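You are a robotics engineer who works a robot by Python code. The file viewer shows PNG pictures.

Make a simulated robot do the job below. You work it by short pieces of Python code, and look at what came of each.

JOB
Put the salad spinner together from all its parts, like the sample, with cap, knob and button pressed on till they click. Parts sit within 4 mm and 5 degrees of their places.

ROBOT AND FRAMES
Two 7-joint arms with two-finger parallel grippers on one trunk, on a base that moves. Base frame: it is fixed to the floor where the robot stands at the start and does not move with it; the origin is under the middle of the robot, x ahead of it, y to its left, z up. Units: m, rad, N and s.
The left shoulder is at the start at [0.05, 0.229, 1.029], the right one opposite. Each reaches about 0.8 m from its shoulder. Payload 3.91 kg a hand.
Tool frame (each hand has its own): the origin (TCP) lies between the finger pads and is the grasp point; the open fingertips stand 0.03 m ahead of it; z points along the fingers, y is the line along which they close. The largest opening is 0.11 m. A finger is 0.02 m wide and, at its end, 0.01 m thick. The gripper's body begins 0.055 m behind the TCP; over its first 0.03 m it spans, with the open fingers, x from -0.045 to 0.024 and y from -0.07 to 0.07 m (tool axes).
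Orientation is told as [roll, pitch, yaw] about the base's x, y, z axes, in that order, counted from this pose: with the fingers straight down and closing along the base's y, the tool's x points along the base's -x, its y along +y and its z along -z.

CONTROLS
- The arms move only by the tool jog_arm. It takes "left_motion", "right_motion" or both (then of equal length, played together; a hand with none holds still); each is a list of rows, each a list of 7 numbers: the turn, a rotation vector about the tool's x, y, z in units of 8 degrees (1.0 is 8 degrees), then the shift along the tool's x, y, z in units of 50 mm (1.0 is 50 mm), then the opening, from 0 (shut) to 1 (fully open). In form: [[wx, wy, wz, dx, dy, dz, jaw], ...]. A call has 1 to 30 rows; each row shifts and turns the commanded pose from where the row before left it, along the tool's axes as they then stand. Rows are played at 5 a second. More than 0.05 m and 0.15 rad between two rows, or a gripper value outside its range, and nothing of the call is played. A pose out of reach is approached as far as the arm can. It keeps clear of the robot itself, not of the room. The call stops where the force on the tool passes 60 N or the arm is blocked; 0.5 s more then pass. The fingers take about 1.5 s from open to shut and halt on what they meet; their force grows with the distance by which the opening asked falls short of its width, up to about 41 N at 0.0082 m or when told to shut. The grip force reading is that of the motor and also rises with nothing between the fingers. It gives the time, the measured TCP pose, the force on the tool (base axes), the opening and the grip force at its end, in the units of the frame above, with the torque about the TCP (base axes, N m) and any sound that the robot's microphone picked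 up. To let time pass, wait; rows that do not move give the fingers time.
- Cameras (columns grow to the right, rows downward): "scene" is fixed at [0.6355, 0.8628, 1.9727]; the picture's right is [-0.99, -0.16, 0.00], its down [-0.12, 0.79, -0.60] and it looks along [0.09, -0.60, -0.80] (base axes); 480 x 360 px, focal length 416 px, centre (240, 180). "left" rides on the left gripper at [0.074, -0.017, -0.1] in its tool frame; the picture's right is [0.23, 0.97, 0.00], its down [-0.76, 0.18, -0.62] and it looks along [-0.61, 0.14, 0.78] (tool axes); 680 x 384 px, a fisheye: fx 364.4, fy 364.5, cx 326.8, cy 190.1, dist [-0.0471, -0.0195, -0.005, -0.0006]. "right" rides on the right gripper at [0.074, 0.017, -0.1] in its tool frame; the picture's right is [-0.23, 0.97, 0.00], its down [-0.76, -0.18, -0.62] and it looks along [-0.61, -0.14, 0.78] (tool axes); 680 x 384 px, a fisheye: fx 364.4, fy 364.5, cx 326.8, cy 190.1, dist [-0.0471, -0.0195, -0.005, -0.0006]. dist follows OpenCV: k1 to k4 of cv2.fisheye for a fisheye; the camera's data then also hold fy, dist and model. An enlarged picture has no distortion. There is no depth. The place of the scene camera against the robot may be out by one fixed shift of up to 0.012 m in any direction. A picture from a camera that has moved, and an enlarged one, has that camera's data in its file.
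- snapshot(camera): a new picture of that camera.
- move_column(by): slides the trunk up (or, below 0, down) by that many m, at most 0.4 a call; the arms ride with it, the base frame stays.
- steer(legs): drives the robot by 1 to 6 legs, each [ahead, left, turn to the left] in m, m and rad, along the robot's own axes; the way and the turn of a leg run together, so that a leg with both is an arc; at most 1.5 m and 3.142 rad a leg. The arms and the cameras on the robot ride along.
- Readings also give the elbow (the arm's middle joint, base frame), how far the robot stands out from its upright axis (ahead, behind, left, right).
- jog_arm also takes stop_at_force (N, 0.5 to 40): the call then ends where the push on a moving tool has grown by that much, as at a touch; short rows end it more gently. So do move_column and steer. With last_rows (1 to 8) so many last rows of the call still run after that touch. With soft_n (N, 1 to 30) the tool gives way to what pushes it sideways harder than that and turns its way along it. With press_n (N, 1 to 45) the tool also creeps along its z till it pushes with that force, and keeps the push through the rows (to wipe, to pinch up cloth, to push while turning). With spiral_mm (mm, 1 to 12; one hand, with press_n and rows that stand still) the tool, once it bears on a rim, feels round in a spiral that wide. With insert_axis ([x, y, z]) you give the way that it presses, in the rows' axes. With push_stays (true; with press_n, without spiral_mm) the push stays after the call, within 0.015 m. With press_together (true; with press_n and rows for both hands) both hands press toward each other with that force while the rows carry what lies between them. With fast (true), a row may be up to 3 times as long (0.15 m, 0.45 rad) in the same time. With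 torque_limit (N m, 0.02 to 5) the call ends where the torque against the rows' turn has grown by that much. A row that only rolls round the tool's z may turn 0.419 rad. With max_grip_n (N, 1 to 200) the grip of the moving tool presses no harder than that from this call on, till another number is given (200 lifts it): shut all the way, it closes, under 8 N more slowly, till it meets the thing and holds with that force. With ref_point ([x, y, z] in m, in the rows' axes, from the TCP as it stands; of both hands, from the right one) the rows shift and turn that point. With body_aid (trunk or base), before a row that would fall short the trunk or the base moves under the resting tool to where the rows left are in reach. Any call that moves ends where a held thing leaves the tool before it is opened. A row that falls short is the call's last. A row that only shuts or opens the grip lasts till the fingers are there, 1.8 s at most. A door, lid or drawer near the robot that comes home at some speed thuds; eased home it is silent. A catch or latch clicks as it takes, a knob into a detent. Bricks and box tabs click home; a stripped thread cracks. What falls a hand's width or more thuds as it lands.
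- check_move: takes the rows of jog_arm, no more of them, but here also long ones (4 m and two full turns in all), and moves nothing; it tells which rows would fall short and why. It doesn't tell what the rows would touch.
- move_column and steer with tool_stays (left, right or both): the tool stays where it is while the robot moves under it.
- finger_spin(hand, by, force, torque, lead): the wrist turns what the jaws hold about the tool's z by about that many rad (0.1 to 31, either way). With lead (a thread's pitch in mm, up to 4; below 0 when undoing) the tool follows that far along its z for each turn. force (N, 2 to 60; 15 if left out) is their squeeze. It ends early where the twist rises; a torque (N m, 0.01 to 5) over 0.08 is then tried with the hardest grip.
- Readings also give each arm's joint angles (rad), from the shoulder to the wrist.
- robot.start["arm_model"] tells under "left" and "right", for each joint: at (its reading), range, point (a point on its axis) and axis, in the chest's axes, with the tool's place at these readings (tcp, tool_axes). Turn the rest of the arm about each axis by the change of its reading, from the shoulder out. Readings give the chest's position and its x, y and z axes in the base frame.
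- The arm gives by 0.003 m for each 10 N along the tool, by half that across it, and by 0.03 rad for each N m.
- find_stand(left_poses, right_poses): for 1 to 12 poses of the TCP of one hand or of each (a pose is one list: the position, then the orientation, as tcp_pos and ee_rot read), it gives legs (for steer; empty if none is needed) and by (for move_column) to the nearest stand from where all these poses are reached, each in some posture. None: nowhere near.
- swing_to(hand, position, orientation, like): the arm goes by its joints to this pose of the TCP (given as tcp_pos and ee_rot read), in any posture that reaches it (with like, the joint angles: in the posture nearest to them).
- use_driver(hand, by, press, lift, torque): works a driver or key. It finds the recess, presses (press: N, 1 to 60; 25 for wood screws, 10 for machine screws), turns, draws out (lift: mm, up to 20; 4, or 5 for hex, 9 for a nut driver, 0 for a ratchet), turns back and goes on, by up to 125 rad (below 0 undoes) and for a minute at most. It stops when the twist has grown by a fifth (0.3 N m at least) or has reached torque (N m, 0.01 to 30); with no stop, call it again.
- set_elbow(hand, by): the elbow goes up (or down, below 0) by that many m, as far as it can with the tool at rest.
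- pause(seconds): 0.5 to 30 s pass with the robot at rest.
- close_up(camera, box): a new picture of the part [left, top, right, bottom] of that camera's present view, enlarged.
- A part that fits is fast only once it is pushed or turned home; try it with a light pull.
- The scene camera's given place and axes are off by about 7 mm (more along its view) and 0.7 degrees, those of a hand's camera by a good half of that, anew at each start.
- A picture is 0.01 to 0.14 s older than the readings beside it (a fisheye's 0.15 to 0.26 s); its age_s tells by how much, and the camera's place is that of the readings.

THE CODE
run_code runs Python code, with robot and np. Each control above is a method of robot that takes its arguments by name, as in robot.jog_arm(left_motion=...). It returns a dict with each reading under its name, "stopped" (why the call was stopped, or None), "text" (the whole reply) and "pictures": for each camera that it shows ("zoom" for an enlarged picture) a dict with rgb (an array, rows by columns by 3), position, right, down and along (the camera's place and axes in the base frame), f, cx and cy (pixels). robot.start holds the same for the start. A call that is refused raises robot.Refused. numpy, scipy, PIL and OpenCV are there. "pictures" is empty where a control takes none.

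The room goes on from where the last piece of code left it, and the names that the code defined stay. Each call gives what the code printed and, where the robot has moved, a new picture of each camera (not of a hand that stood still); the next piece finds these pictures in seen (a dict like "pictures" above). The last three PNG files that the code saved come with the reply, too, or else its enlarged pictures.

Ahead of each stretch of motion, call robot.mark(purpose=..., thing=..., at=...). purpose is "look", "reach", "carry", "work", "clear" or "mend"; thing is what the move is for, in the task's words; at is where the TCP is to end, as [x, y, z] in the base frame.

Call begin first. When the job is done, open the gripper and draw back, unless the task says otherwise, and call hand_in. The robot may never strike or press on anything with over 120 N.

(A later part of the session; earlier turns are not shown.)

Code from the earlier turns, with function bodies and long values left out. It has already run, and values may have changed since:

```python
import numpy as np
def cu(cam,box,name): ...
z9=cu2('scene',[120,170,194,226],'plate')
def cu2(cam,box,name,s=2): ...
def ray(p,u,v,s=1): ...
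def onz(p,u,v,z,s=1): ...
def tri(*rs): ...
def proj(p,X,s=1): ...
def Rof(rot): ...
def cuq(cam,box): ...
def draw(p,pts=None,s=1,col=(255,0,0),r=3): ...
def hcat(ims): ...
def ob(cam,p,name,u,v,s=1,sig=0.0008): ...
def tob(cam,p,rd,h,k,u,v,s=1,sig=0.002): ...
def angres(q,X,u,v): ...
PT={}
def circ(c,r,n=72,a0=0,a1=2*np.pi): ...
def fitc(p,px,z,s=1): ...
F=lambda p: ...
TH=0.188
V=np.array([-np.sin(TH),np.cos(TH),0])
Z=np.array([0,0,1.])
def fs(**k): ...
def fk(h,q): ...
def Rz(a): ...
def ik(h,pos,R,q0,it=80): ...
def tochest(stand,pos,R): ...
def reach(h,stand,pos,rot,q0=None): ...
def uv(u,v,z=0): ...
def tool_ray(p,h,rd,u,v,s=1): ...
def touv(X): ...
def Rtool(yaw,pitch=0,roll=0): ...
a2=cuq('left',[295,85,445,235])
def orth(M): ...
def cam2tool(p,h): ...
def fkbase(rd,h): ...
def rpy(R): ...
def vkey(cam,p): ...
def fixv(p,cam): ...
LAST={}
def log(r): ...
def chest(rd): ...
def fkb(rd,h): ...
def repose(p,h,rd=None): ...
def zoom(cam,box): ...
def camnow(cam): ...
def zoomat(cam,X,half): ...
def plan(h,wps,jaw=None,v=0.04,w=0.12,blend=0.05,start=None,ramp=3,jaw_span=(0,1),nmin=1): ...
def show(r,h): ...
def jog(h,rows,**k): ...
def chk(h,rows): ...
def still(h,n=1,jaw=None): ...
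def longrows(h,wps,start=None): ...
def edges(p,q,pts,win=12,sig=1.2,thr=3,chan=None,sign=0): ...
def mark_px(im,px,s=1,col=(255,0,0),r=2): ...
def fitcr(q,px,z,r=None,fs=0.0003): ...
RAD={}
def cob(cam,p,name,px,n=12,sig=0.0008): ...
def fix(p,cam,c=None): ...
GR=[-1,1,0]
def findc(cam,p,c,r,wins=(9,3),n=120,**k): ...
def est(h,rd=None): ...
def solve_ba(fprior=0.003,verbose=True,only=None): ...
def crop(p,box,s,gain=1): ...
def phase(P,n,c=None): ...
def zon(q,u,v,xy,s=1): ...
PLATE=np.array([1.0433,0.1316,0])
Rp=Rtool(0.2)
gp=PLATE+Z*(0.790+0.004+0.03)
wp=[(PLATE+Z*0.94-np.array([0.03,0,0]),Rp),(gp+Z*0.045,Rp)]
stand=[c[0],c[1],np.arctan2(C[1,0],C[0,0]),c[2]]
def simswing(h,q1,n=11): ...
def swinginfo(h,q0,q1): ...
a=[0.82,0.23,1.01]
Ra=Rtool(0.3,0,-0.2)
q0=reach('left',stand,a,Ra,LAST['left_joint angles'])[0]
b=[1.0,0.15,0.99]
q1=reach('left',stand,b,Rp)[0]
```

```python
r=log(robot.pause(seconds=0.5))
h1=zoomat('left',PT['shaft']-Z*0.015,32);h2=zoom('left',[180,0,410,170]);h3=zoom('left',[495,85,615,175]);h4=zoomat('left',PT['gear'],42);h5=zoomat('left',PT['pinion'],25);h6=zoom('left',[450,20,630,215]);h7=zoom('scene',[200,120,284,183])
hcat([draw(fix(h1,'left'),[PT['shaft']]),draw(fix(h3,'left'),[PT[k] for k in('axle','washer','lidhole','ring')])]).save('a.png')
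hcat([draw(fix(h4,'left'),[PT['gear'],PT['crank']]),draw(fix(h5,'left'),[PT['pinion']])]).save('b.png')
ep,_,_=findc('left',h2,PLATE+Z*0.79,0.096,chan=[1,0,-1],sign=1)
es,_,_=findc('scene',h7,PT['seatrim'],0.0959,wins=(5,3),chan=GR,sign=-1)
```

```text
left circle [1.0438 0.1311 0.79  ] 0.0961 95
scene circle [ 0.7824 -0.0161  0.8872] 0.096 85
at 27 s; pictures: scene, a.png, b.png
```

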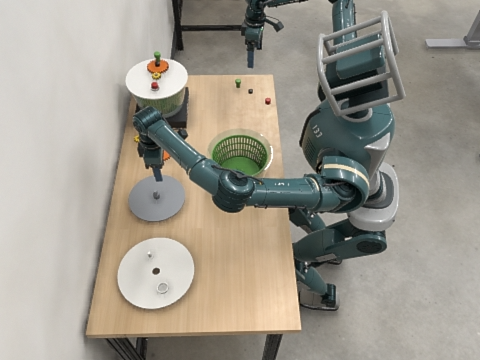

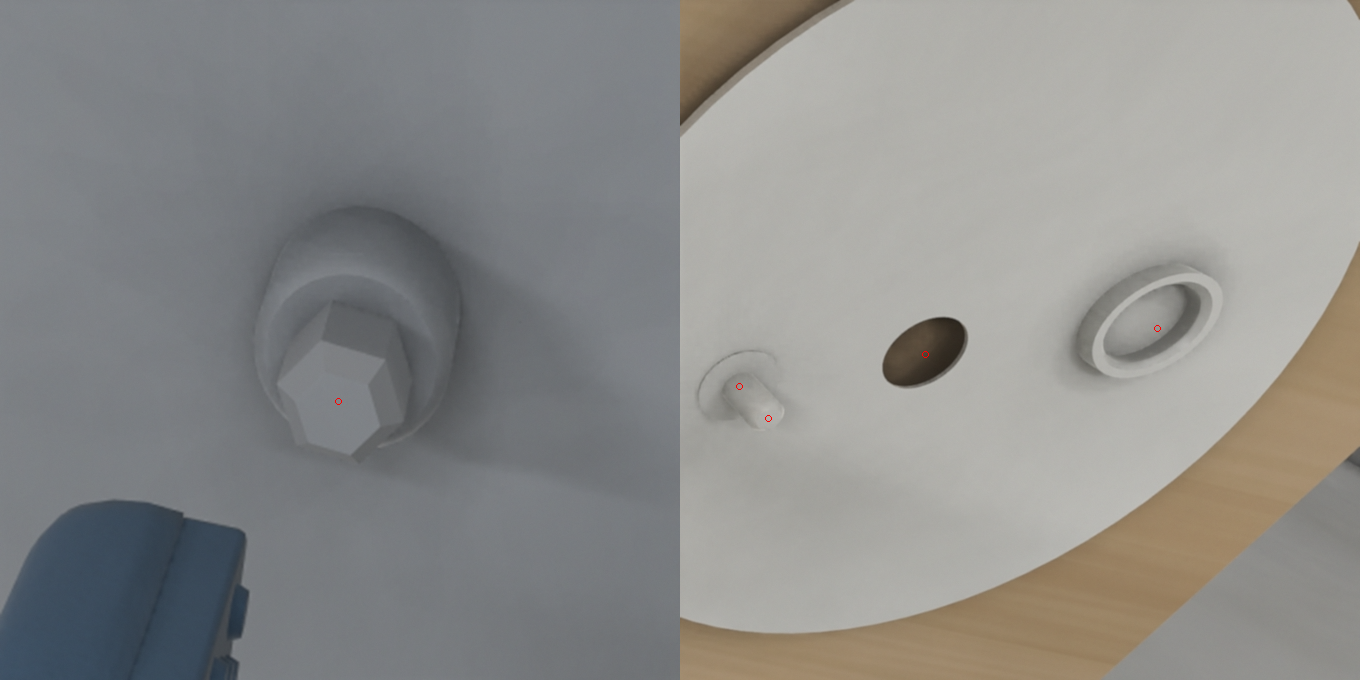

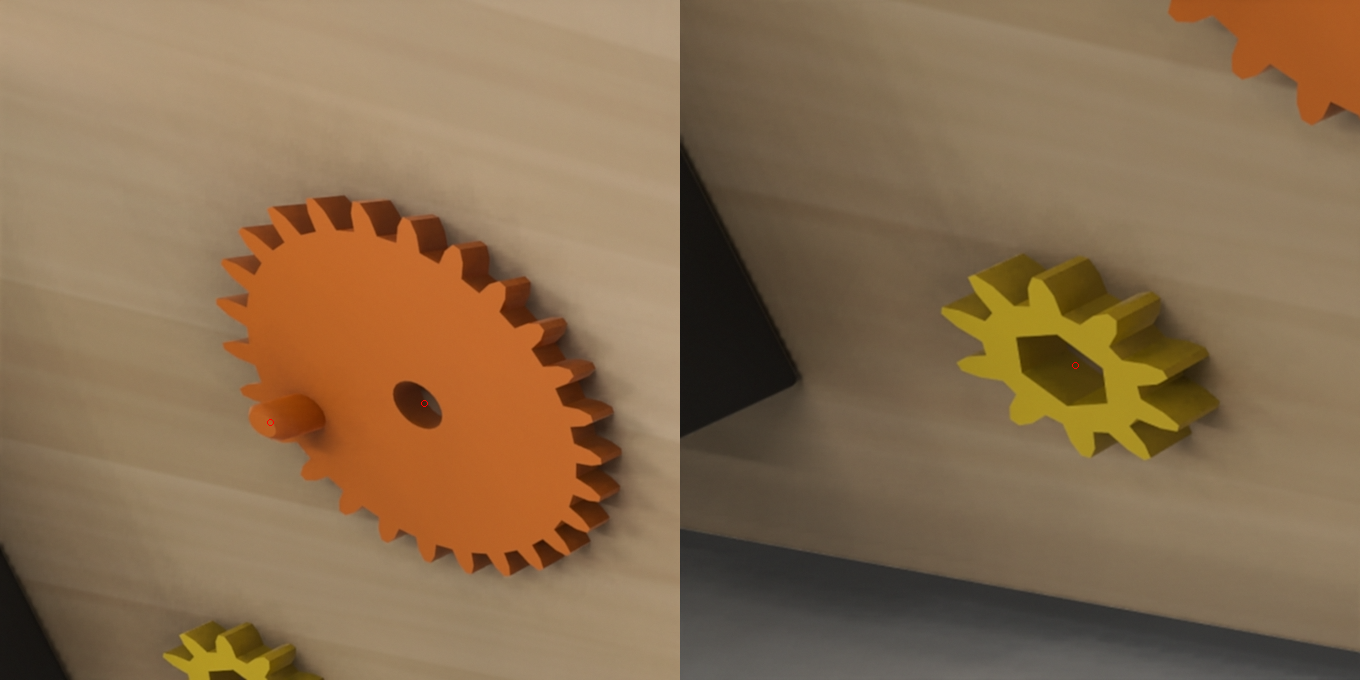

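```python
hv=np.array([(329,369),(368,383),(380,424),(350,456),(311,443),(300,399)],float)
ob('left',h1,'shaft',*hv.mean(0));ob('left',h3,'lidhole',245,352.5);ob('left',h3,'ring',477.5,326);ob('left',h3,'axle',91,419,sig=0.0015);ob('left',h3,'washer',60,386,sig=0.0015)
ph=np.array([(1017,337),(1058,334),(1102,370),(1107,404),(1066,405),(1022,371)],float)-[680,0]
ob('left',h4,'gear',418,405);ob('left',h4,'crank',263,421,sig=0.0012);ob('left',h5,'pinion',*ph.mean(0))
PT['plate']=PLATE+Z*0.79;RAD['plate']=0.096
cob('left',h2,'plate',ep);cob('left',a2,'plate',findc('left',a2,PLATE+Z*0.79,0.096,chan=[1,0,-1],sign=1)[0]);cob('scene',z9,'plate',findc('scene',z9,PLATE+Z*0.79,0.096,chan=[1,0,-1],sign=1)[0])
s=solve_ba(only=['A','shaft','plate','ring','axle','washer','lidhole','gear','crank','pinion','seatrim','bowlrim'])
print(phase([onz(fixv(h1,'left'),u,v,PT['shaft'][2]) for u,v in hv],6),phase([onz(fixv(h5,'left'),u,v,PT['pinion'][2]) for u,v in ph],6))
PLATE=np.r_[PT['shaft'][:2],0];gp=PLATE+Z*(0.7905+0.004+0.03)
rows=plan('left',[(gp+Z*0.06,Rp),(gp,Rp)],jaw=0.04,v=0.03,blend=0.03);chk('left',rows)
r=jog('left',rows+still('left',2,0.04));print(gp)
k1=zoom('left',[270,70,410,210]);draw(fix(k1,'left'),[PT['shaft']]).save('a.png')
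```

```text
left circle [1.0435 0.1315 0.79  ] 0.0958 112
scene circle [1.0432 0.132  0.79  ] 0.0959 107
cost 28.496198631949298 g [-0.0003  0.0008 -0.      0.002 ] f [0.0002 0.0005 0.0004] [0.0028 0.0018 0.0025]
scene [-0.007  -0.0004 -0.0089 -0.006   0.0151  0.0038] [0.0018 0.0021 0.0011 0.003  0.0025 0.0039]
left [-0.0022 -0.0021  0.0001 -0.0027  0.0007  0.0054] [0.0014 0.0014 0.0013 0.0002 0.0005 0.001 ]
right [ 0.0012  0.0036 -0.0039 -0.0032  0.0027 -0.0004] [0.0021 0.0019 0.0013 0.0004 0.0006 0.001 ]
A [0.5233 0.4915 0.7781] [0.0009 0.001  0.0014] 
axle [1.0009 0.3497 0.8134] [0.0009 0.0009 0.0014] 
bowlrim [ 0.7821 -0.0159  0.9047] [0.0007 0.0007 0.0014] 0.11
crank [ 1.0958 -0.0909  0.8037] [0.0012 0.001  0.0016] 
gear [ 1.0833 -0.0659  0.7901] [0.001  0.0008 0.0015] 
lidhole [0.969  0.3939 0.792 ] [0.0009 0.001  0.0014] 
pinion [ 1.1885 -0.1183  0.79  ] [0.0014 0.0011 0.0016] 
plate [1.0435 0.1315 0.7899] [0.0008 0.0006 0.0013] 0.0959
ring [0.9337 0.4427 0.7989] [0.0009 0.0011 0.0014] 
seatrim [ 0.7826 -0.0168  0.8872] [0.0005 0.0004 0.001 ] 0.0959
shaft [1.0431 0.1316 0.8246] [0.0009 0.0006 0.0016] 
washer [1.0009 0.3497 0.793 ] [0.0009 0.0009 0.0015] 
right [ 0.715  -0.3364  1.1637] [-0.0003 -0.0001  0.0005 -0.      0.0003  0.    ]
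left [0.6865 0.0757 1.0678] [ 0.0002 -0.0003 -0.      0.0001 -0.0003 -0.0001]
left [0.9309 0.1193 1.0911] [ 0.0003  0.0006  0.0013  0.0001 -0.0002  0.0003]
big [('left', 'pin', 1.7)]
(-23.5, 0.0046, array([1.0431, 0.1316, 0.8246])) (-3.7, 0.0072, array([ 1.1887, -0.1185,  0.79  ]))
8 rows: every row is in reach
t 29.3 stopped None | est [1.0424 0.1306 0.8253] [0.0014 0.0016 0.2007] | read [1.0422, 0.1302, 0.8256] F [-0.6, 0.3, 0.0] T [0.02, 0.0, 0.04] gap 0.04 grip 0.1 q [1.71, 0.405, -1.939, 0.969, -1.285, 1.393, -2.375] elbow [0.7806, 0.2704, 1.064] chest [0.4258, -0.0417, 1.0299]
    left_mean force [0.41, 0.15, -0.22]
    right_mean force [0.11, 0.14, 0.08]
    left joints allow a turn about the tool's z of [0.524, -5.411]
[1.0431 0.1316 0.8245]
at 29 s; pictures: scene, left, a.png
```

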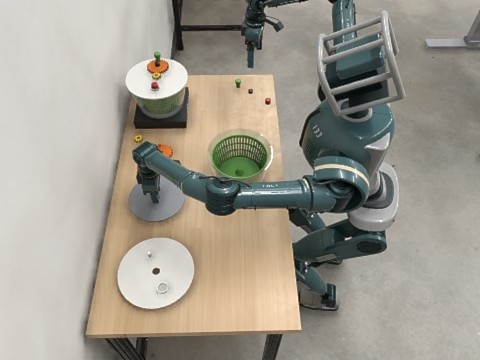

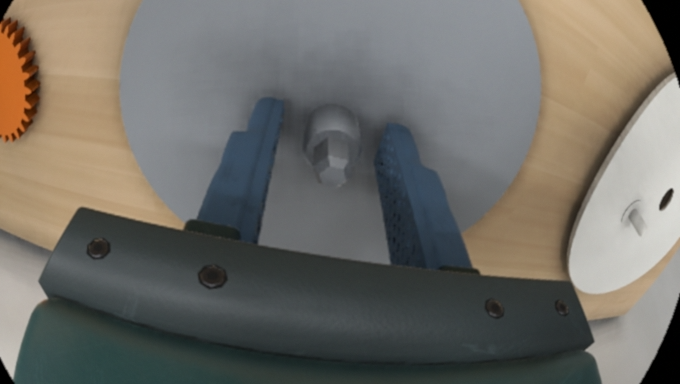

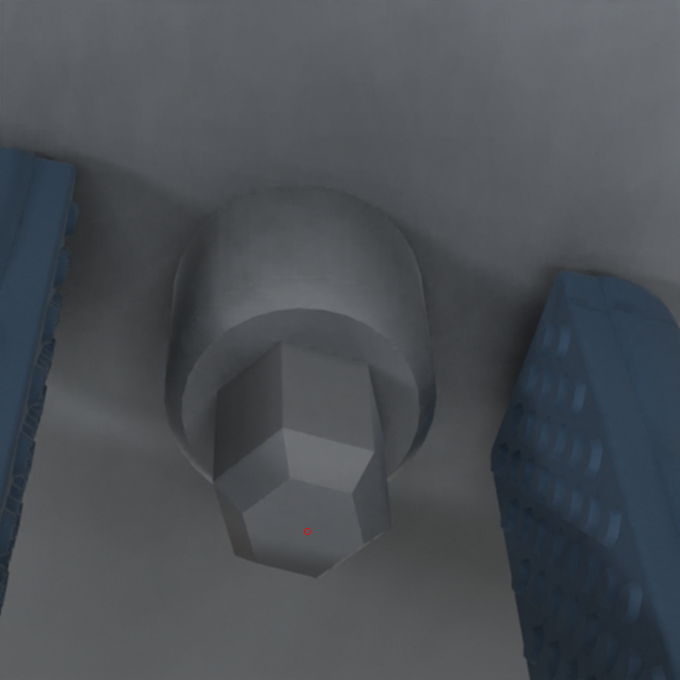

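```python
hv=np.array([(289,479),(352,492),(364,546),(316,577),(258,563),(243,514)],float);ob('left',k1,'shaft',*hv.mean(0),sig=0.0012)
k2=zoom('left',[105,0,555,260]);e,_,_=findc('left',k2,PLATE+Z*0.79,0.096,chan=[1,0,-1],sign=1);cob('left',k2,'plate',e,sig=0.0012)
r=jog('left',still('left',1,0.0))
t,R=est('left');BOWL=np.r_[PT['seatrim'][:2],0]
Rq=Rtool(0.2-np.radians(14))
robot.mark(purpose='carry',thing='drive plate',at=(BOWL+Z*0.925).tolist())
rows=plan('left',[(t+Z*0.165+(BOWL-PLATE)*0.1,R),(BOWL+Z*(t[2]+0.15),Rq)],v=0.035,blend=0.06);chk('left',rows)
r=jog('left',rows+still('left',2))
k3=zoom('left',[105,0,555,260]);k4=zoom('right',[540,0,680,90])
hcat([draw(fix(k3,'left'),np.r_[circ(PT['seatrim'],0.0959),circ(PT['bowlrim'],0.1105)]),draw(k4)]).save('a.png')
```

```text
left circle [1.0431 0.1313 0.79  ] 0.0962 79
t 30.0 stopped None | est [1.0424 0.1305 0.8254] [0.0022 0.0016 0.2013] | read [1.0422, 0.1301, 0.8256] F [0.0, -0.1, 0.4] T [-0.01, -0.05, 0.01] gap 0.0213 grip 41.1 q [1.71, 0.405, -1.939, 0.969, -1.285, 1.393, -2.374] elbow [0.7806, 0.2704, 1.064] chest [0.4258, -0.0417, 1.0299]
    left_mean force [0.14, 0.08, 0.19]
    right_mean force [0.06, -0.17, 0.04]
    left joints allow a turn about the tool's z of [0.524, -5.411]
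14 rows: every row is in reach
t 33.3 stopped None | est [ 0.7809 -0.0156  0.9722] [ 0.0047 -0.0059 -0.0479] | read [0.7812, -0.0153, 0.9721] F [-0.2, 0.0, -2.5] T [0.01, 0.02, -0.01] gap 0.0213 grip 40.6 q [2.14, 0.426, -1.738, 1.939, -1.066, 1.471, -1.696] elbow [0.7389, 0.2824, 1.1838] chest [0.4259, -0.0417, 1.0299]
    left_mean force [-0.24, 0.21, -1.62]
    right_mean force [-0.36, 0.19, 0.27]
    left joints allow a turn about the tool's z of [1.396, -5.411]
at 33 s; pictures: scene, left, a.png
```

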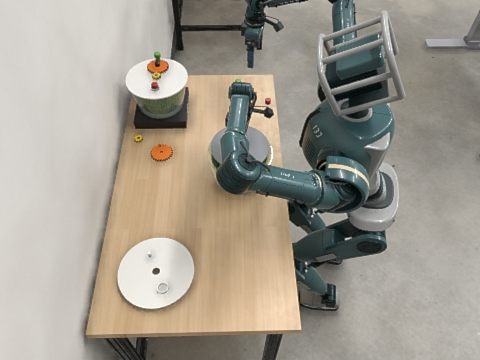

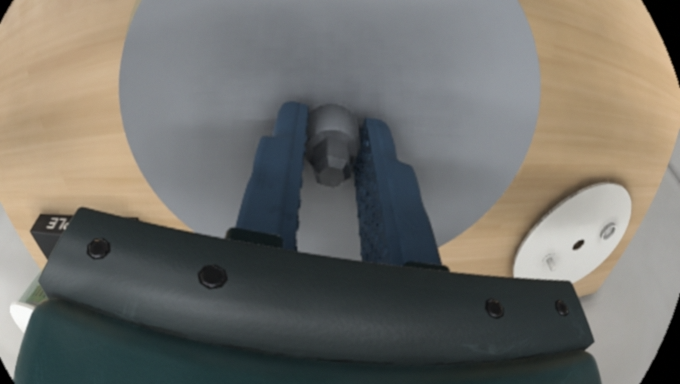

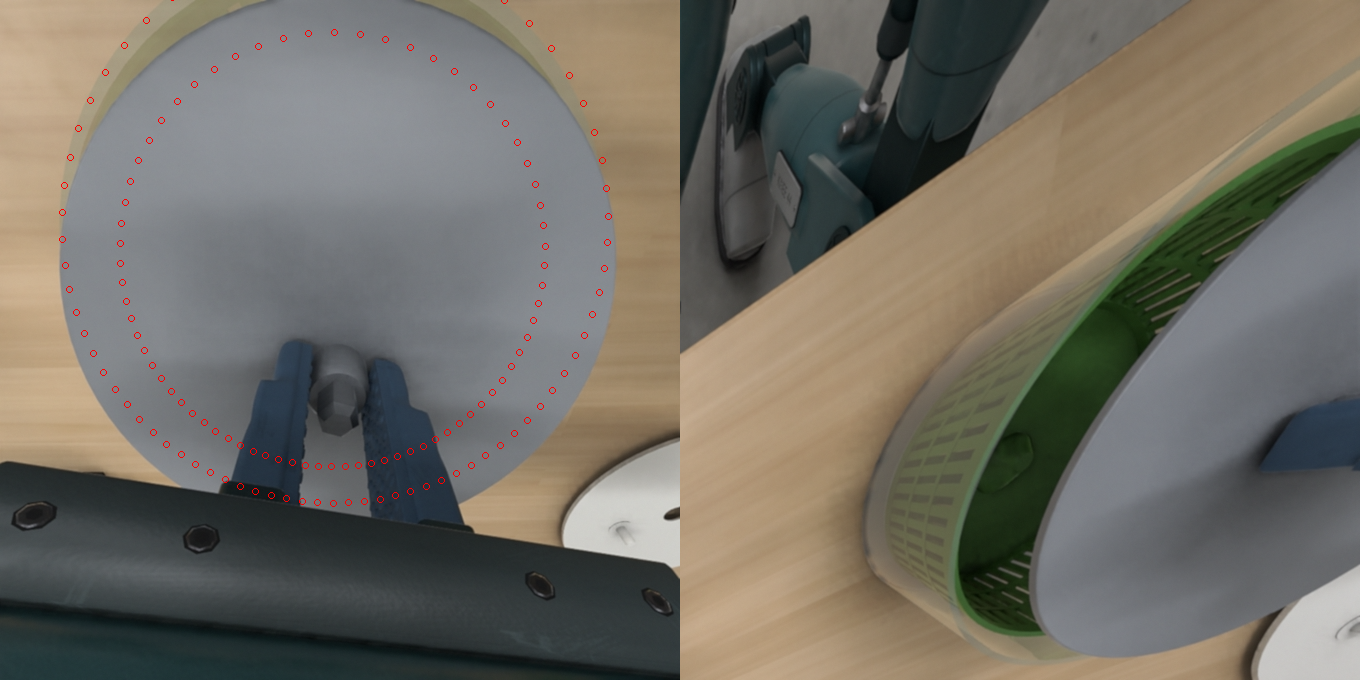

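```python
t,R=est('left')
e,c,_=findc('left',k3,t-Z*0.0355,0.096,wins=(5,3),chan=[1,0,-1],sign=1)
e,cb,_=findc('left',k3,PT['bowlrim'],0.1108,wins=(4,3),n=240,chan=[1,0,-0.5],sign=1,thr=0.7)
off=R.T@(c-t);print('in hand',off)
off=np.array([-0.0007,0,0.0355])
tgt=BOWL+Z*0.9025-Rq@off
r=jog('left',plan('left',[(tgt,Rq)],v=0.012,ramp=2)+still('left',2));print(tgt)
k3=zoom('left',[80,0,580,260]);k4=zoom('right',[540,0,680,90]);k5=zoom('scene',[200,120,284,183])
t,R=est('left')
e1_,c,_=findc('left',k3,t-Z*0.0355,0.096,wins=(5,3),chan=[0,1,-1],sign=1)
e2_,cb,_=findc('left',k3,PT['bowlrim'],0.1108,wins=(4,3),chan=[1,0,-0.5],sign=1,thr=0.7)
e3_,c,_=findc('right',k4,t-Z*0.0355,0.096,wins=(5,3),chan=[0,1,-1],sign=1)
hcat([mark_px(mark_px(draw(k3),e1_),e2_),mark_px(draw(k4),e3_)]).save('a.png');draw(k5,None,2).save('b.png')
```

```text
left circle [ 0.7825 -0.0152  0.9367] 0.0966 83
left circle [ 0.7842 -0.0165  0.9047] 0.1119 57
in hand [-0.0014  0.0003  0.0355]
t 34.6 stopped None | est [ 0.7835 -0.015   0.9395] [-0.0053  0.0014 -0.0459] | read [0.7828, -0.0148, 0.9397] F [0.2, 0.5, -1.4] T [0.07, -0.03, 0.0] gap 0.0213 grip 41.3 q [2.079, 0.431, -1.777, 1.97, -1.134, 1.412, -1.679] elbow [0.7459, 0.2847, 1.1676] chest [0.4258, -0.0417, 1.0299]
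    left_mean force [-0.43, -0.16, -1.59]
    right_mean force [0.02, -0.04, 0.07]
    left joints allow a turn about the tool's z of [1.396, -5.411]
[ 0.7819 -0.0168  0.938 ]
left circle [ 0.7845 -0.0156  0.904 ] 0.0964 90
left circle [ 0.7822 -0.0158  0.9047] 0.1107 74
right circle [ 0.7833 -0.017   0.904 ] 0.0968 59
at 35 s; pictures: scene, left, a.png, b.png
```

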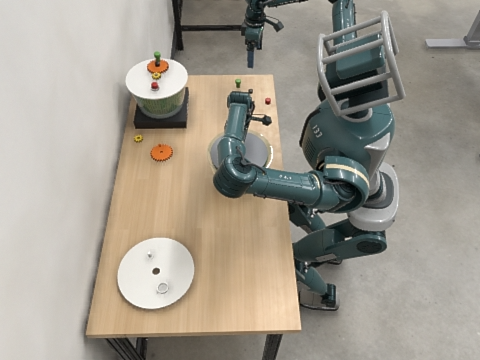

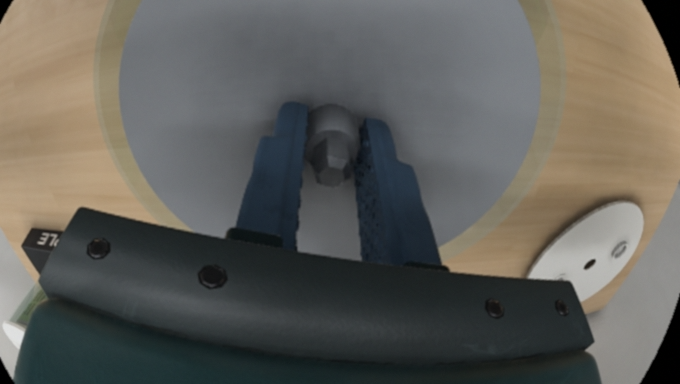

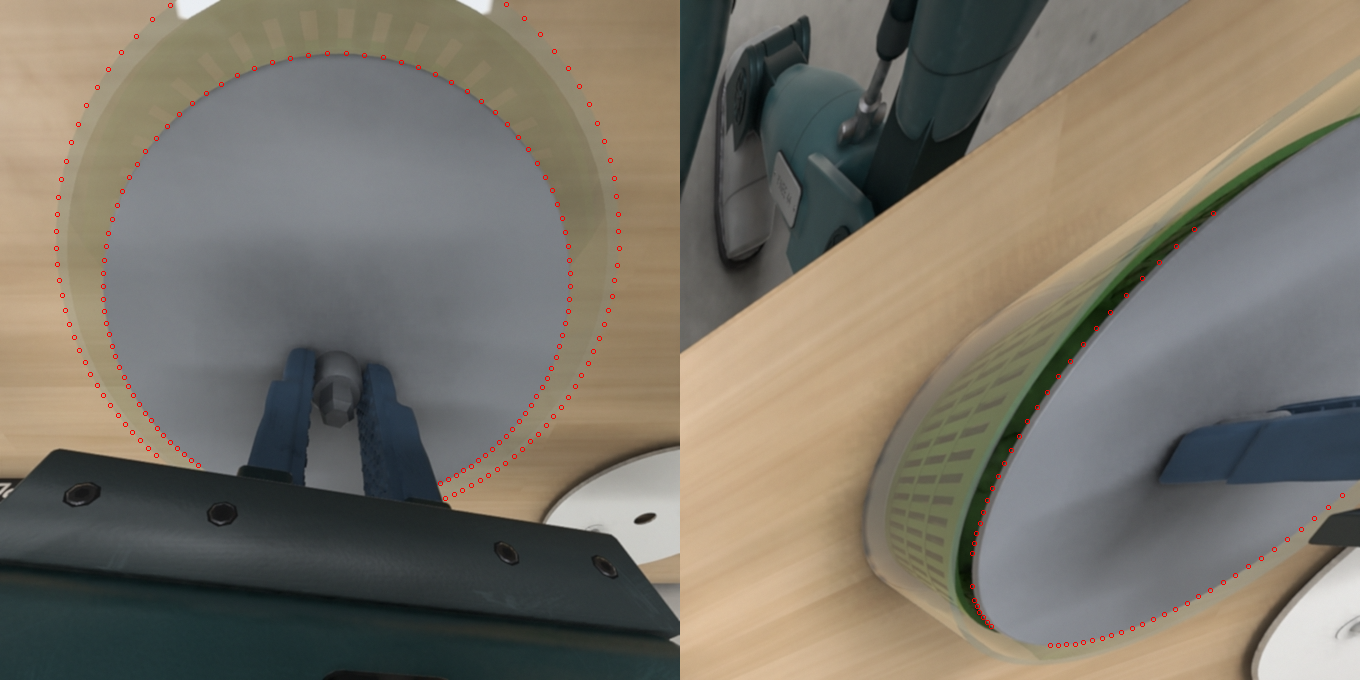

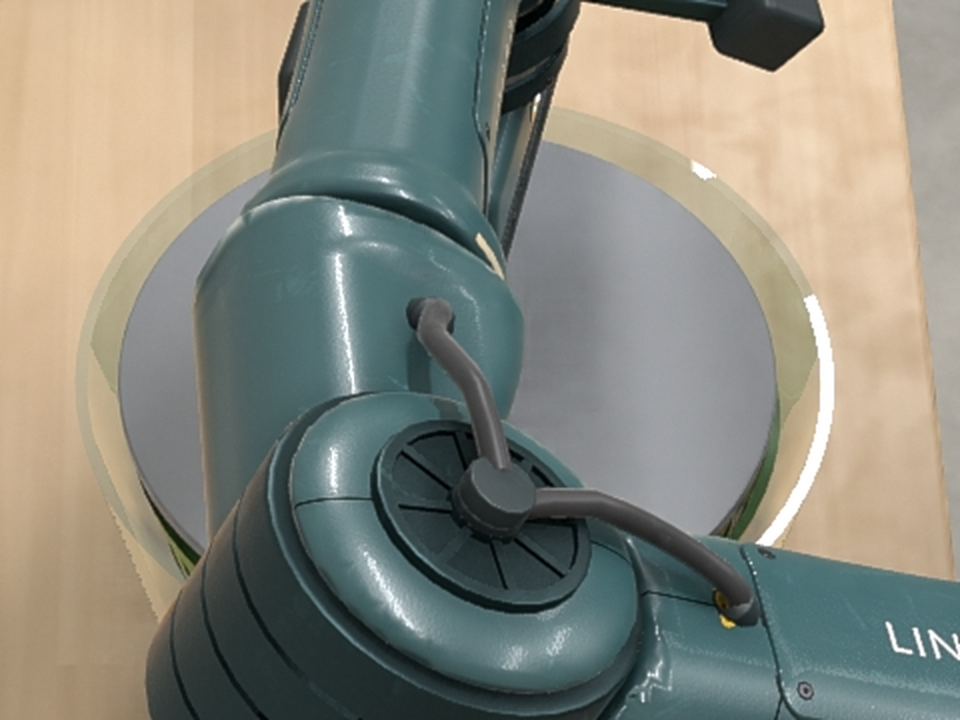

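```python
t,R=est('left')
d=np.array([-0.0023,-0.0005,0])
rows=plan('left',[(t+d-Z*0.003,R),(t+d-Z*0.018,R)],v=0.003,ramp=1,blend=0.001)
r=jog('left',rows,stop_at_force=5)
r=log(robot.pause(seconds=0.5));show(r,'left')
k3=zoom('left',[80,0,580,260]);k4=zoom('right',[540,0,680,90])
t,R=est('left')
e1_,c,_=findc('left',k3,t-Z*0.0355,0.096,wins=(5,3),chan=[0,1,-1],sign=1)
e2_,cb,_=findc('left',k3,PT['bowlrim'],0.1108,wins=(4,3),chan=[1,0,-0.5],sign=1,thr=0.7)
hcat([draw(k3),draw(k4)]).save('a.png')
```

```text
t 36.7 stopped stopped in row 7 (left hand): the force on the tool changed by as much as was asked; the commanded pose now lies on the row's line, as far along as the tool got | est [ 0.7812 -0.0168  0.9267] [-0.0043 -0.0019 -0.0467] | read [0.7816, -0.0168, 0.9268] F [-0.5, -0.6, 0.1] T [0.02, -0.05, 0.02] gap 0.0213 grip 41.4 q [2.058, 0.424, -1.789, 1.991, -1.166, 1.388, -1.655] elbow [0.7545, 0.2794, 1.1601] chest [0.4258, -0.0418, 1.0298]
    left joints allow a turn about the tool's z of [1.396, -5.411]
    stopped in row 7 (left hand) the force on the tool changed by as much as was asked; the commanded pose now lies on the row's line, as far along as the tool got
t 37.2 stopped None | est [ 0.7812 -0.0168  0.9267] [-0.0043 -0.0019 -0.0474] | read [0.7816, -0.0168, 0.9268] F [0.9, -0.4, -0.8] T [0.03, -0.03, 0.01] gap 0.0213 grip 41.0 q [2.058, 0.424, -1.789, 1.991, -1.166, 1.388, -1.656] elbow [0.7545, 0.2794, 1.1601] chest [0.4258, -0.0417, 1.0299]
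    left_mean force [0.66, -0.43, 0.53]
    right_mean force [-0.16, -0.31, -0.03]
left circle [ 0.7825 -0.0173  0.8912] 0.0965 90
left circle [ 0.7836 -0.016   0.9047] 0.1112 71
at 37 s; pictures: scene, left, a.png
```

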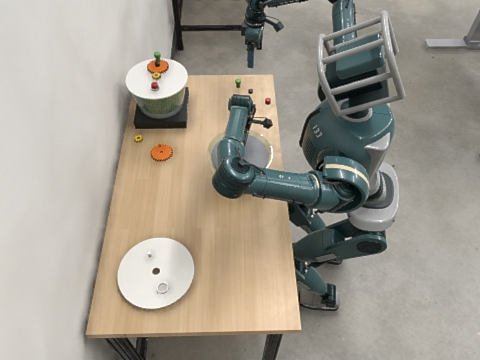

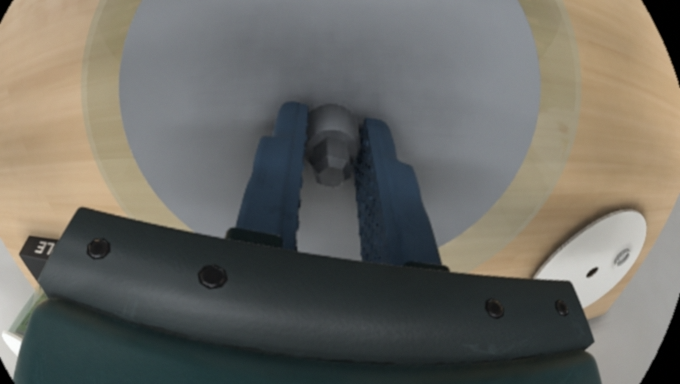

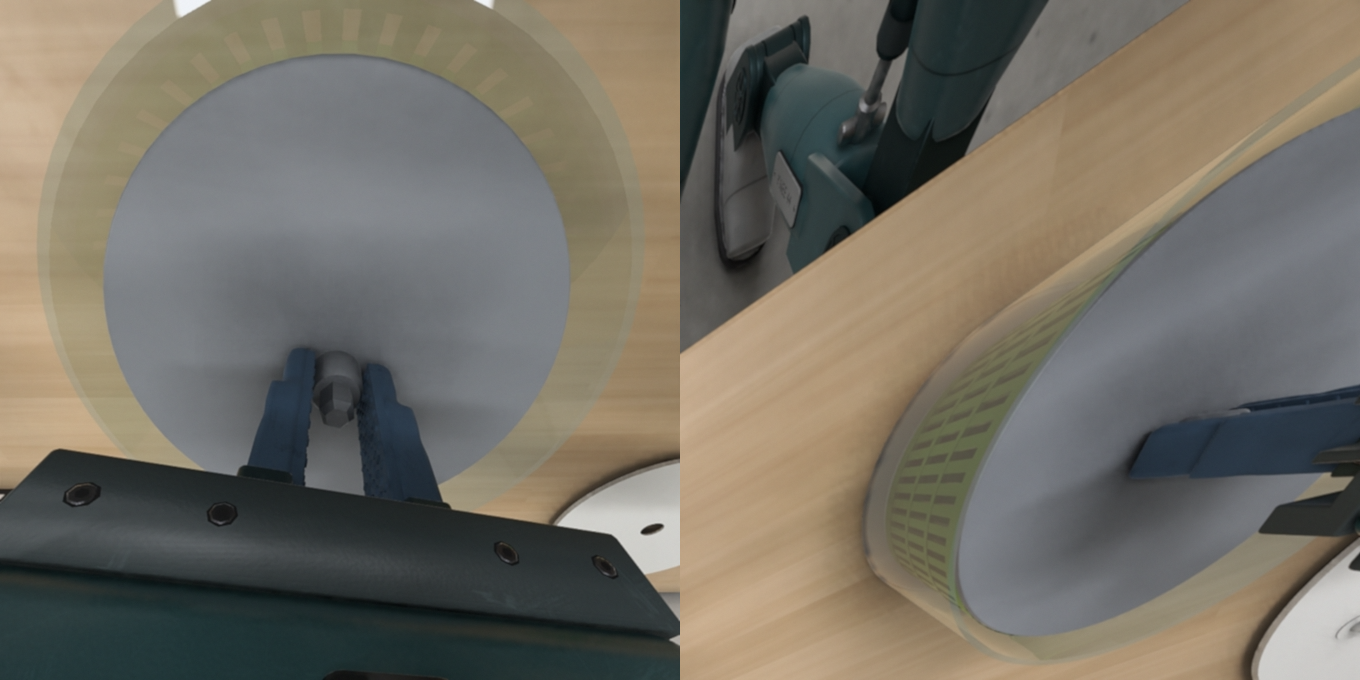

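```python
t,R=est('left')
RING=PT['ring'].copy();dl=PT['ring']-PT['washer'];yl=np.arctan2(dl[1],dl[0])-np.pi/2;Rl=Rtool(yl);print(yl)
gl=np.r_[RING[:2],0.792+0.0012+0.03]
robot.mark(purpose='clear',thing='drive plate',at=(t+Z*0.06).tolist())
r=jog('left',still('left',1,0.04))
robot.mark(purpose='reach',thing='lid',at=gl.tolist())
rows=plan('left',[(t+Z*0.08,R),(gl+Z*0.1-np.array([0.01,0.03,0]),Rl),(gl+Z*0.015,Rl)],jaw=0.055,blend=0.04);chk('left',rows)
r=jog('left',rows+still('left',2,0.055));print(gl)
m1=zoom('left',[100,0,440,220]);m2=zoom('scene',[200,120,284,183]);m3=zoomat('scene',BOWL+Z*0.91,24);m4=zoom('left',[265,30,425,190])
hcat([draw(fix(m1,'left'),[PT[k] for k in('axle','washer','lidhole','ring')]),draw(fix(m4,'left'),circ(PT['ring'],0.017,24))]).save('a.png');hcat([draw(m2,None,2),draw(m3,None,2)]).save('b.png')
```

```text
0.6257853670327918
t 37.7 stopped None | est [ 0.7813 -0.0165  0.9263] [-0.0029 -0.0008 -0.0385] | read [0.7816, -0.0168, 0.9268] F [0.5, -0.6, 0.0] T [0.0, -0.03, 0.0] gap 0.0399 grip 0.2 q [2.058, 0.424, -1.791, 1.991, -1.166, 1.388, -1.648] elbow [0.7514, 0.2781, 1.1605] chest [0.4258, -0.0417, 1.0299]
    left_mean force [-0.13, 0.13, 0.02]
    right_mean force [-0.01, 0.17, -0.1]
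    left joints allow a turn about the tool's z of [1.396, -5.411]
18 rows: every row is in reach
t 41.8 stopped None | est [0.936  0.4413 0.8362] [0.001  0.0071 0.6163] | read [0.9353, 0.4417, 0.8358] F [0.1, 0.1, -0.3] T [-0.01, 0.03, 0.02] gap 0.055 grip 0.2 q [1.866, 1.154, -2.025, 1.241, -1.395, 1.443, -2.424] elbow [0.6405, 0.4525, 1.0619] chest [0.4258, -0.0418, 1.0301]
    left_mean force [-0.23, -0.12, 0.24]
    right_mean force [-0.27, -0.43, 0.01]
    left joints allow a turn about the tool's z of [0.524, -5.411]
[0.9337 0.4427 0.8232]
at 42 s; pictures: scene, left, a.png, b.png
```

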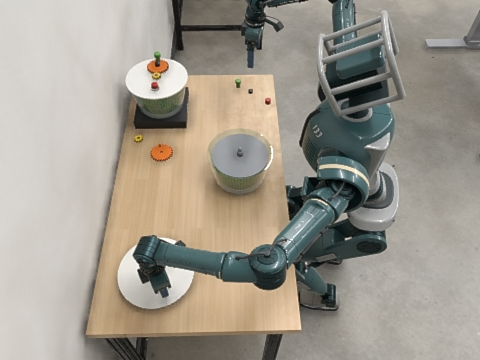

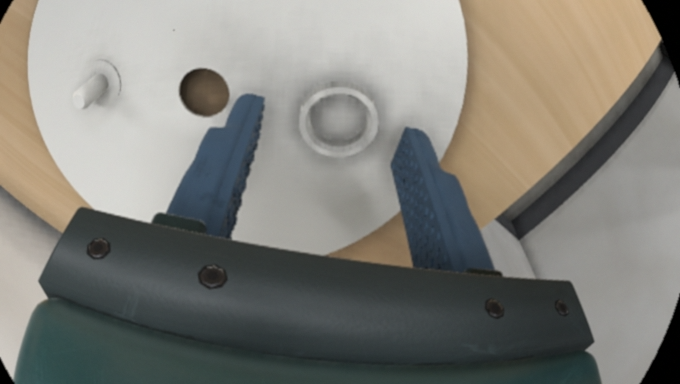

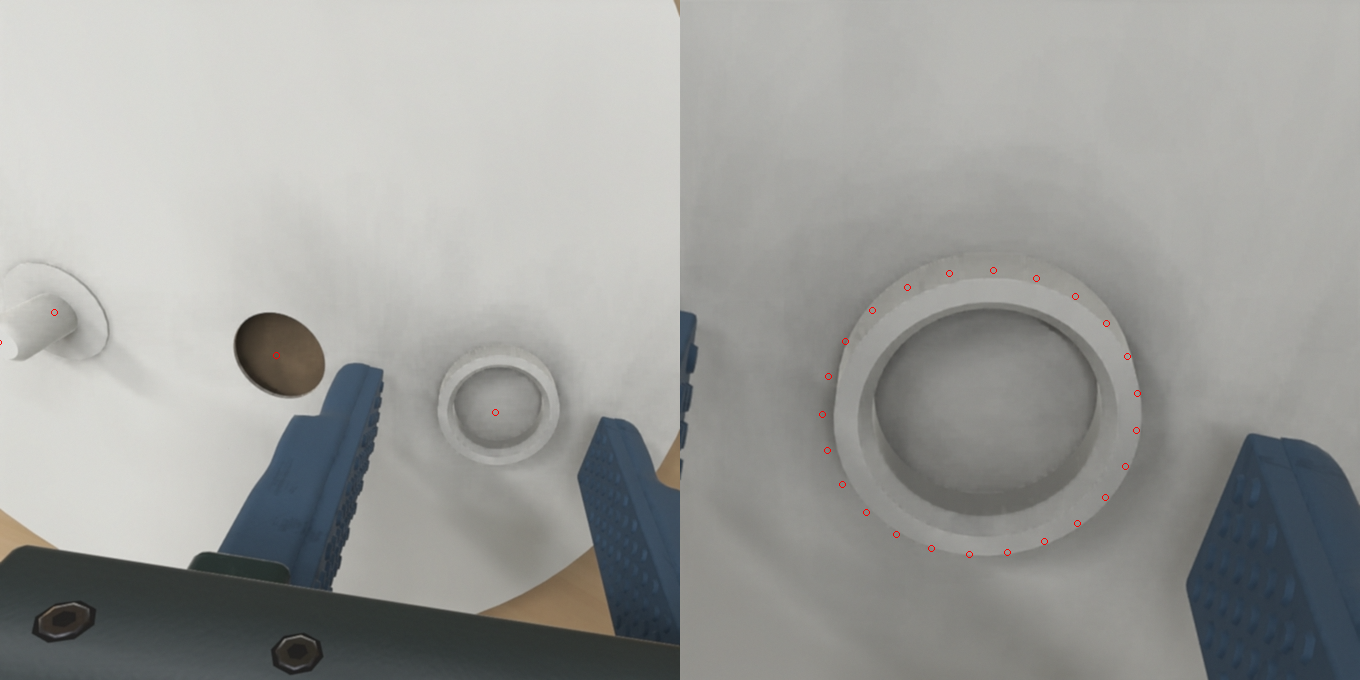

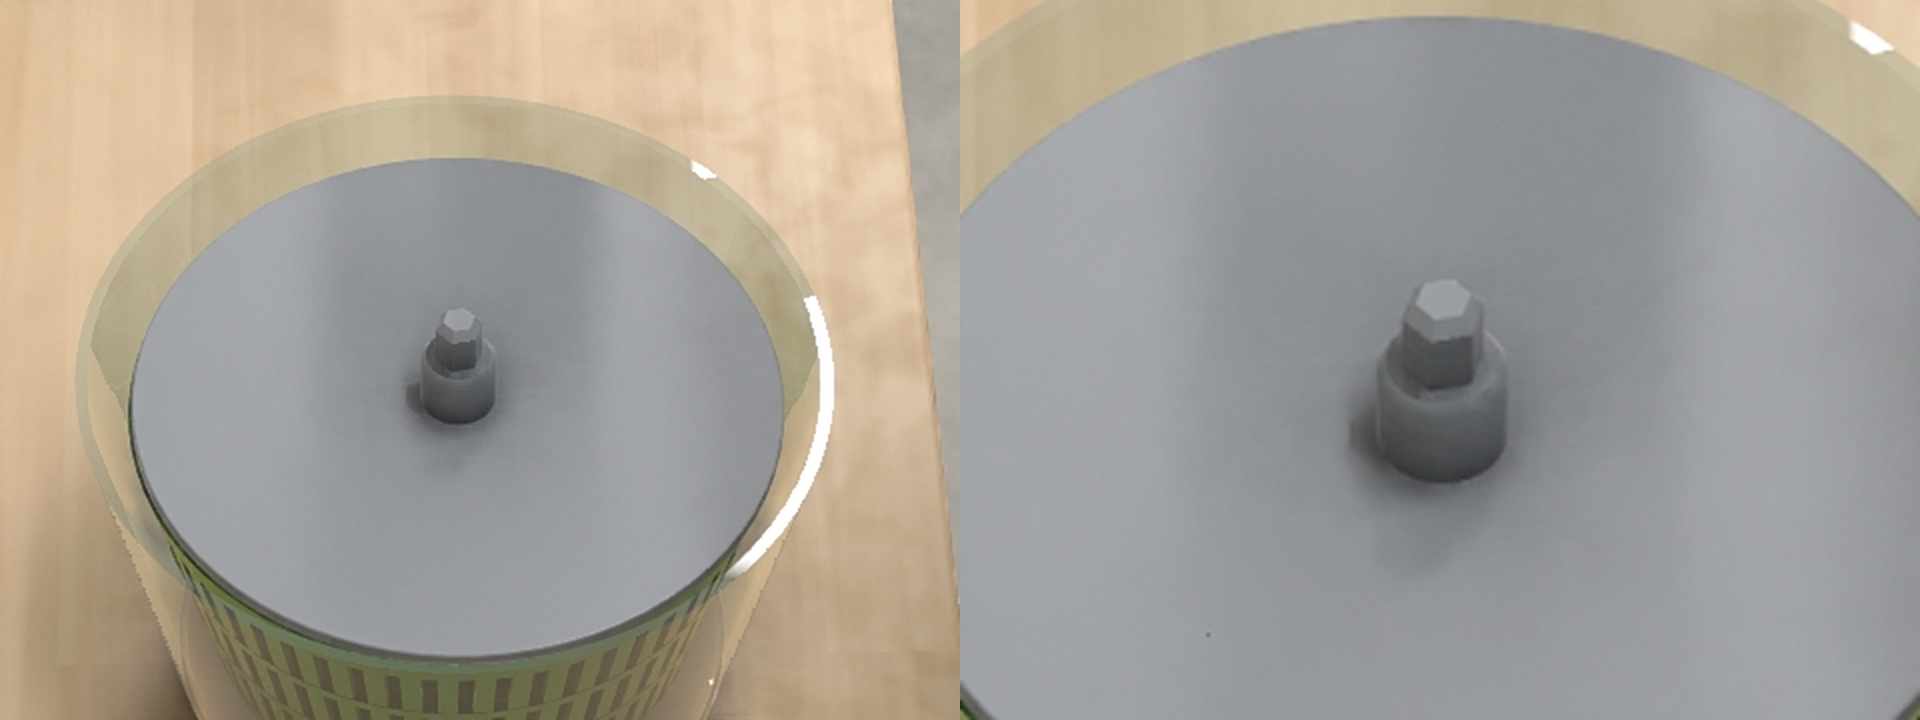

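```python
q=fix(m4,'left');c,_=fitc(q,[(154,415),(461,418),(312,278),(305,556),(200,316),(420,510)],0.7989);print('ring',c)
m5=zoom('left',[20,0,480,260]);eL,cl,rl_=findc('left',m5,PT['lidhole'],0.1142,chan=[-1,0,1.3],sign=-1)
eH,ch,_=findc('left',m1,PT['lidhole'],0.0118,wins=(6,3),n=48,sign=1)
eP,cp,_=findc('scene',m2,BOWL+Z*0.8907,0.096,wins=(5,3),chan=[0,0,1],sign=-1)
t,R=est('left')
gl=np.array([c[0],c[1],0.8232])
r=jog('left',plan('left',[(gl,Rl)],v=0.004,ramp=1,jaw=0.048),stop_at_force=4)
r=jog('left',still('left',1,0.0)+still('left',1,0.0))
m6=zoom('left',[20,0,480,260]);m7=zoom('left',[265,50,425,210]);hcat([draw(m6),draw(m7)]).save('a.png')
```

```text
ring [0.9335 0.4435 0.0167]
left circle [0.969  0.3951 0.792 ] 0.1146 70
left circle [0.9686 0.3947 0.792 ] 0.0119 48
scene circle [ 0.7815 -0.0169  0.8907] 0.0953 92
t 43.1 stopped None | est [0.9319 0.4439 0.8231] [-0.0044 -0.      0.6264] | read [0.9316, 0.4439, 0.8226] F [-0.4, -0.1, 0.1] T [0.01, 0.01, -0.01] gap 0.048 grip 0.1 q [1.843, 1.175, -2.026, 1.262, -1.405, 1.407, -2.414] elbow [0.6353, 0.4534, 1.0604] chest [0.4258, -0.0417, 1.0301]
    left joints allow a turn about the tool's z of [0.524, -5.411]
t 44.1 stopped None | est [0.932  0.4437 0.8229] [-0.0035 -0.003   0.6342] | read [0.9315, 0.4438, 0.8226] F [-0.5, 0.7, 0.3] T [-0.15, -0.09, -0.02] gap 0.0325 grip 41.2 q [1.843, 1.175, -2.026, 1.264, -1.408, 1.405, -2.403] elbow [0.6354, 0.453, 1.0549] chest [0.4258, -0.0417, 1.0301]
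    left_mean force [0.11, 0.01, 0.09]
    right_mean force [-0.08, 0.17, 0.0]
    left joints allow a turn about the tool's z of [0.524, -5.411]
at 44 s; pictures: scene, left, a.png
```

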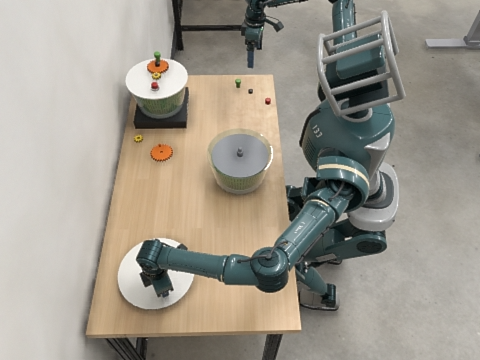

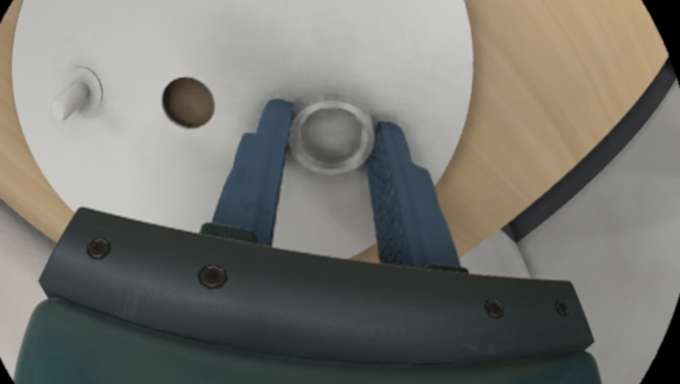

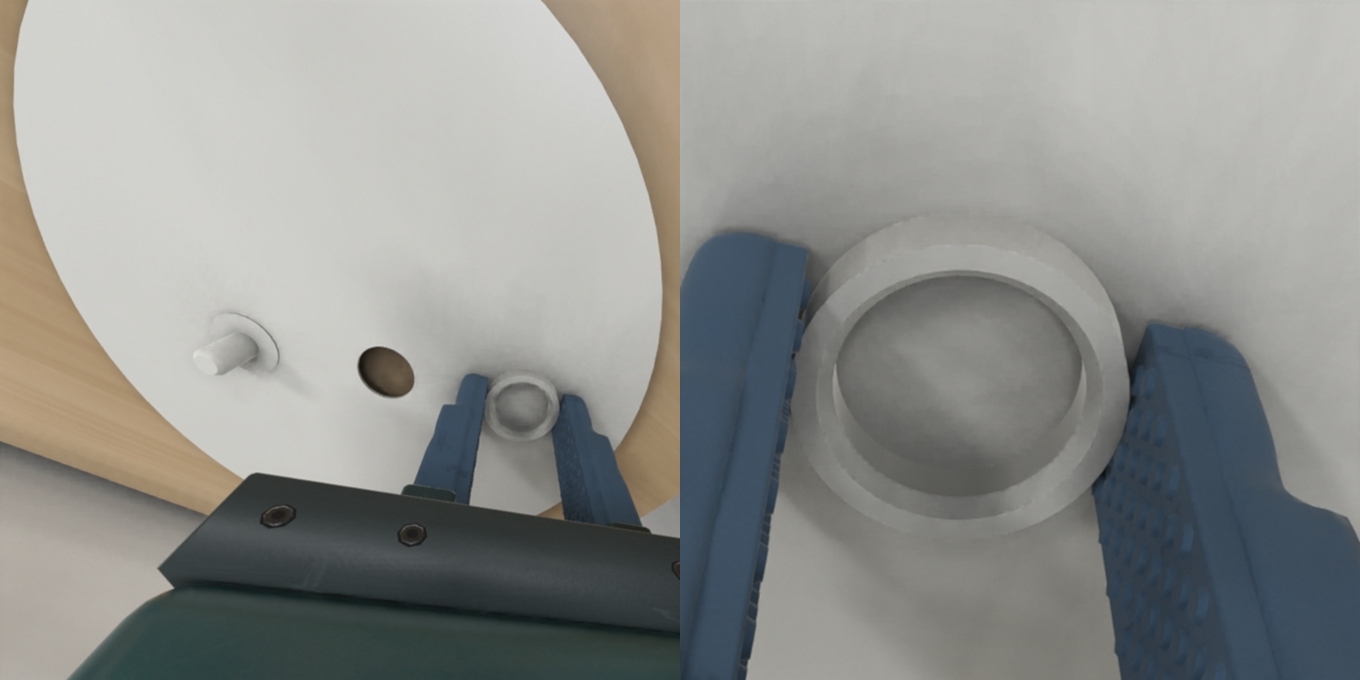

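```python
t0,R0=est('left')
eL,cl,rl_=findc('left',m6,PT['lidhole'],0.1146,chan=[-1,0,1.3],sign=-1)
eH,ch,_=findc('left',m6,cl,0.0118,wins=(6,3),n=48,sign=1)
offL=R0.T@(ch-t0);print('hole in hand',offL,eH.mean(0))
robot.mark(purpose='carry',thing='lid',at=(BOWL+V*0.06+Z*0.94).tolist())
r=jog('left',plan('left',[(t0+Z*0.03,R0)],v=0.012,ramp=2))
m8=zoom('left',[20,0,480,260]);t,R=est('left')
eH2,ch2,_=findc('left',m8,t+R@offL,0.0118,wins=(8,3),n=48,sign=1);print(R.T@(ch2-t),eH2.mean(0))
if r['stopped'] is None and r['left_finger_gap']>0.03 and np.linalg.norm(R.T@(ch2-t)-offL)<0.001:
    Rq=Rtool(TH)
    tg=BOWL+Z*0.96-Rq@offL
    rows=plan('left',[(np.r_[(t+(tg-t)*0.2)[:2],tg[2]+0.008],Rtool(0.55)),(tg,Rq)],v=0.03,blend=0.07);chk('left',rows)
    r=jog('left',rows+still('left',2));print(tg)
    m8=zoom('left',[20,0,480,260])
m9=zoom('right',[540,0,680,90])
hcat([draw(m8),draw(m9)]).save('a.png')
```

```text
left circle [0.9676 0.3953 0.792 ] 0.1145 59
left circle [0.9671 0.395  0.792 ] 0.0117 48
hole in hand [ 0.0007 -0.0599  0.0311] [386.3544 372.9746]
t 45.4 stopped None | est [0.9327 0.4429 0.8541] [ 0.0019 -0.0031  0.634 ] | read [0.9331, 0.4427, 0.8536] F [0.2, 0.1, -2.5] T [0.09, 0.09, -0.01] gap 0.0325 grip 41.0 q [1.897, 1.175, -1.998, 1.265, -1.419, 1.489, -2.398] elbow [0.6316, 0.4553, 1.0665] chest [0.426, -0.0416, 1.0301]
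    left joints allow a turn about the tool's z of [0.524, -5.411]
left circle [0.9675 0.3942 0.8228] 0.0116 48
[ 0.0009 -0.0599  0.0311] [386.4214 372.6271]
19 rows: every row is in reach
t 49.6 stopped None | est [0.7714 0.0438 0.991 ] [ 0.0009 -0.0043  0.1867] | read [0.7719, 0.0436, 0.992] F [-0.7, 0.1, -2.4] T [0.12, 0.01, 0.03] gap 0.0325 grip 40.6 q [2.196, 0.627, -1.733, 2.053, -1.031, 1.536, -1.529] elbow [0.7097, 0.3379, 1.1812] chest [0.4259, -0.0416, 1.0301]
    left_mean force [0.16, -0.18, -2.39]
    right_mean force [0.28, 0.53, 0.19]
    left joints allow a turn about the tool's z of [1.571, -5.061]
[0.7721 0.0422 0.9911]
at 50 s; pictures: scene, left, a.png
```

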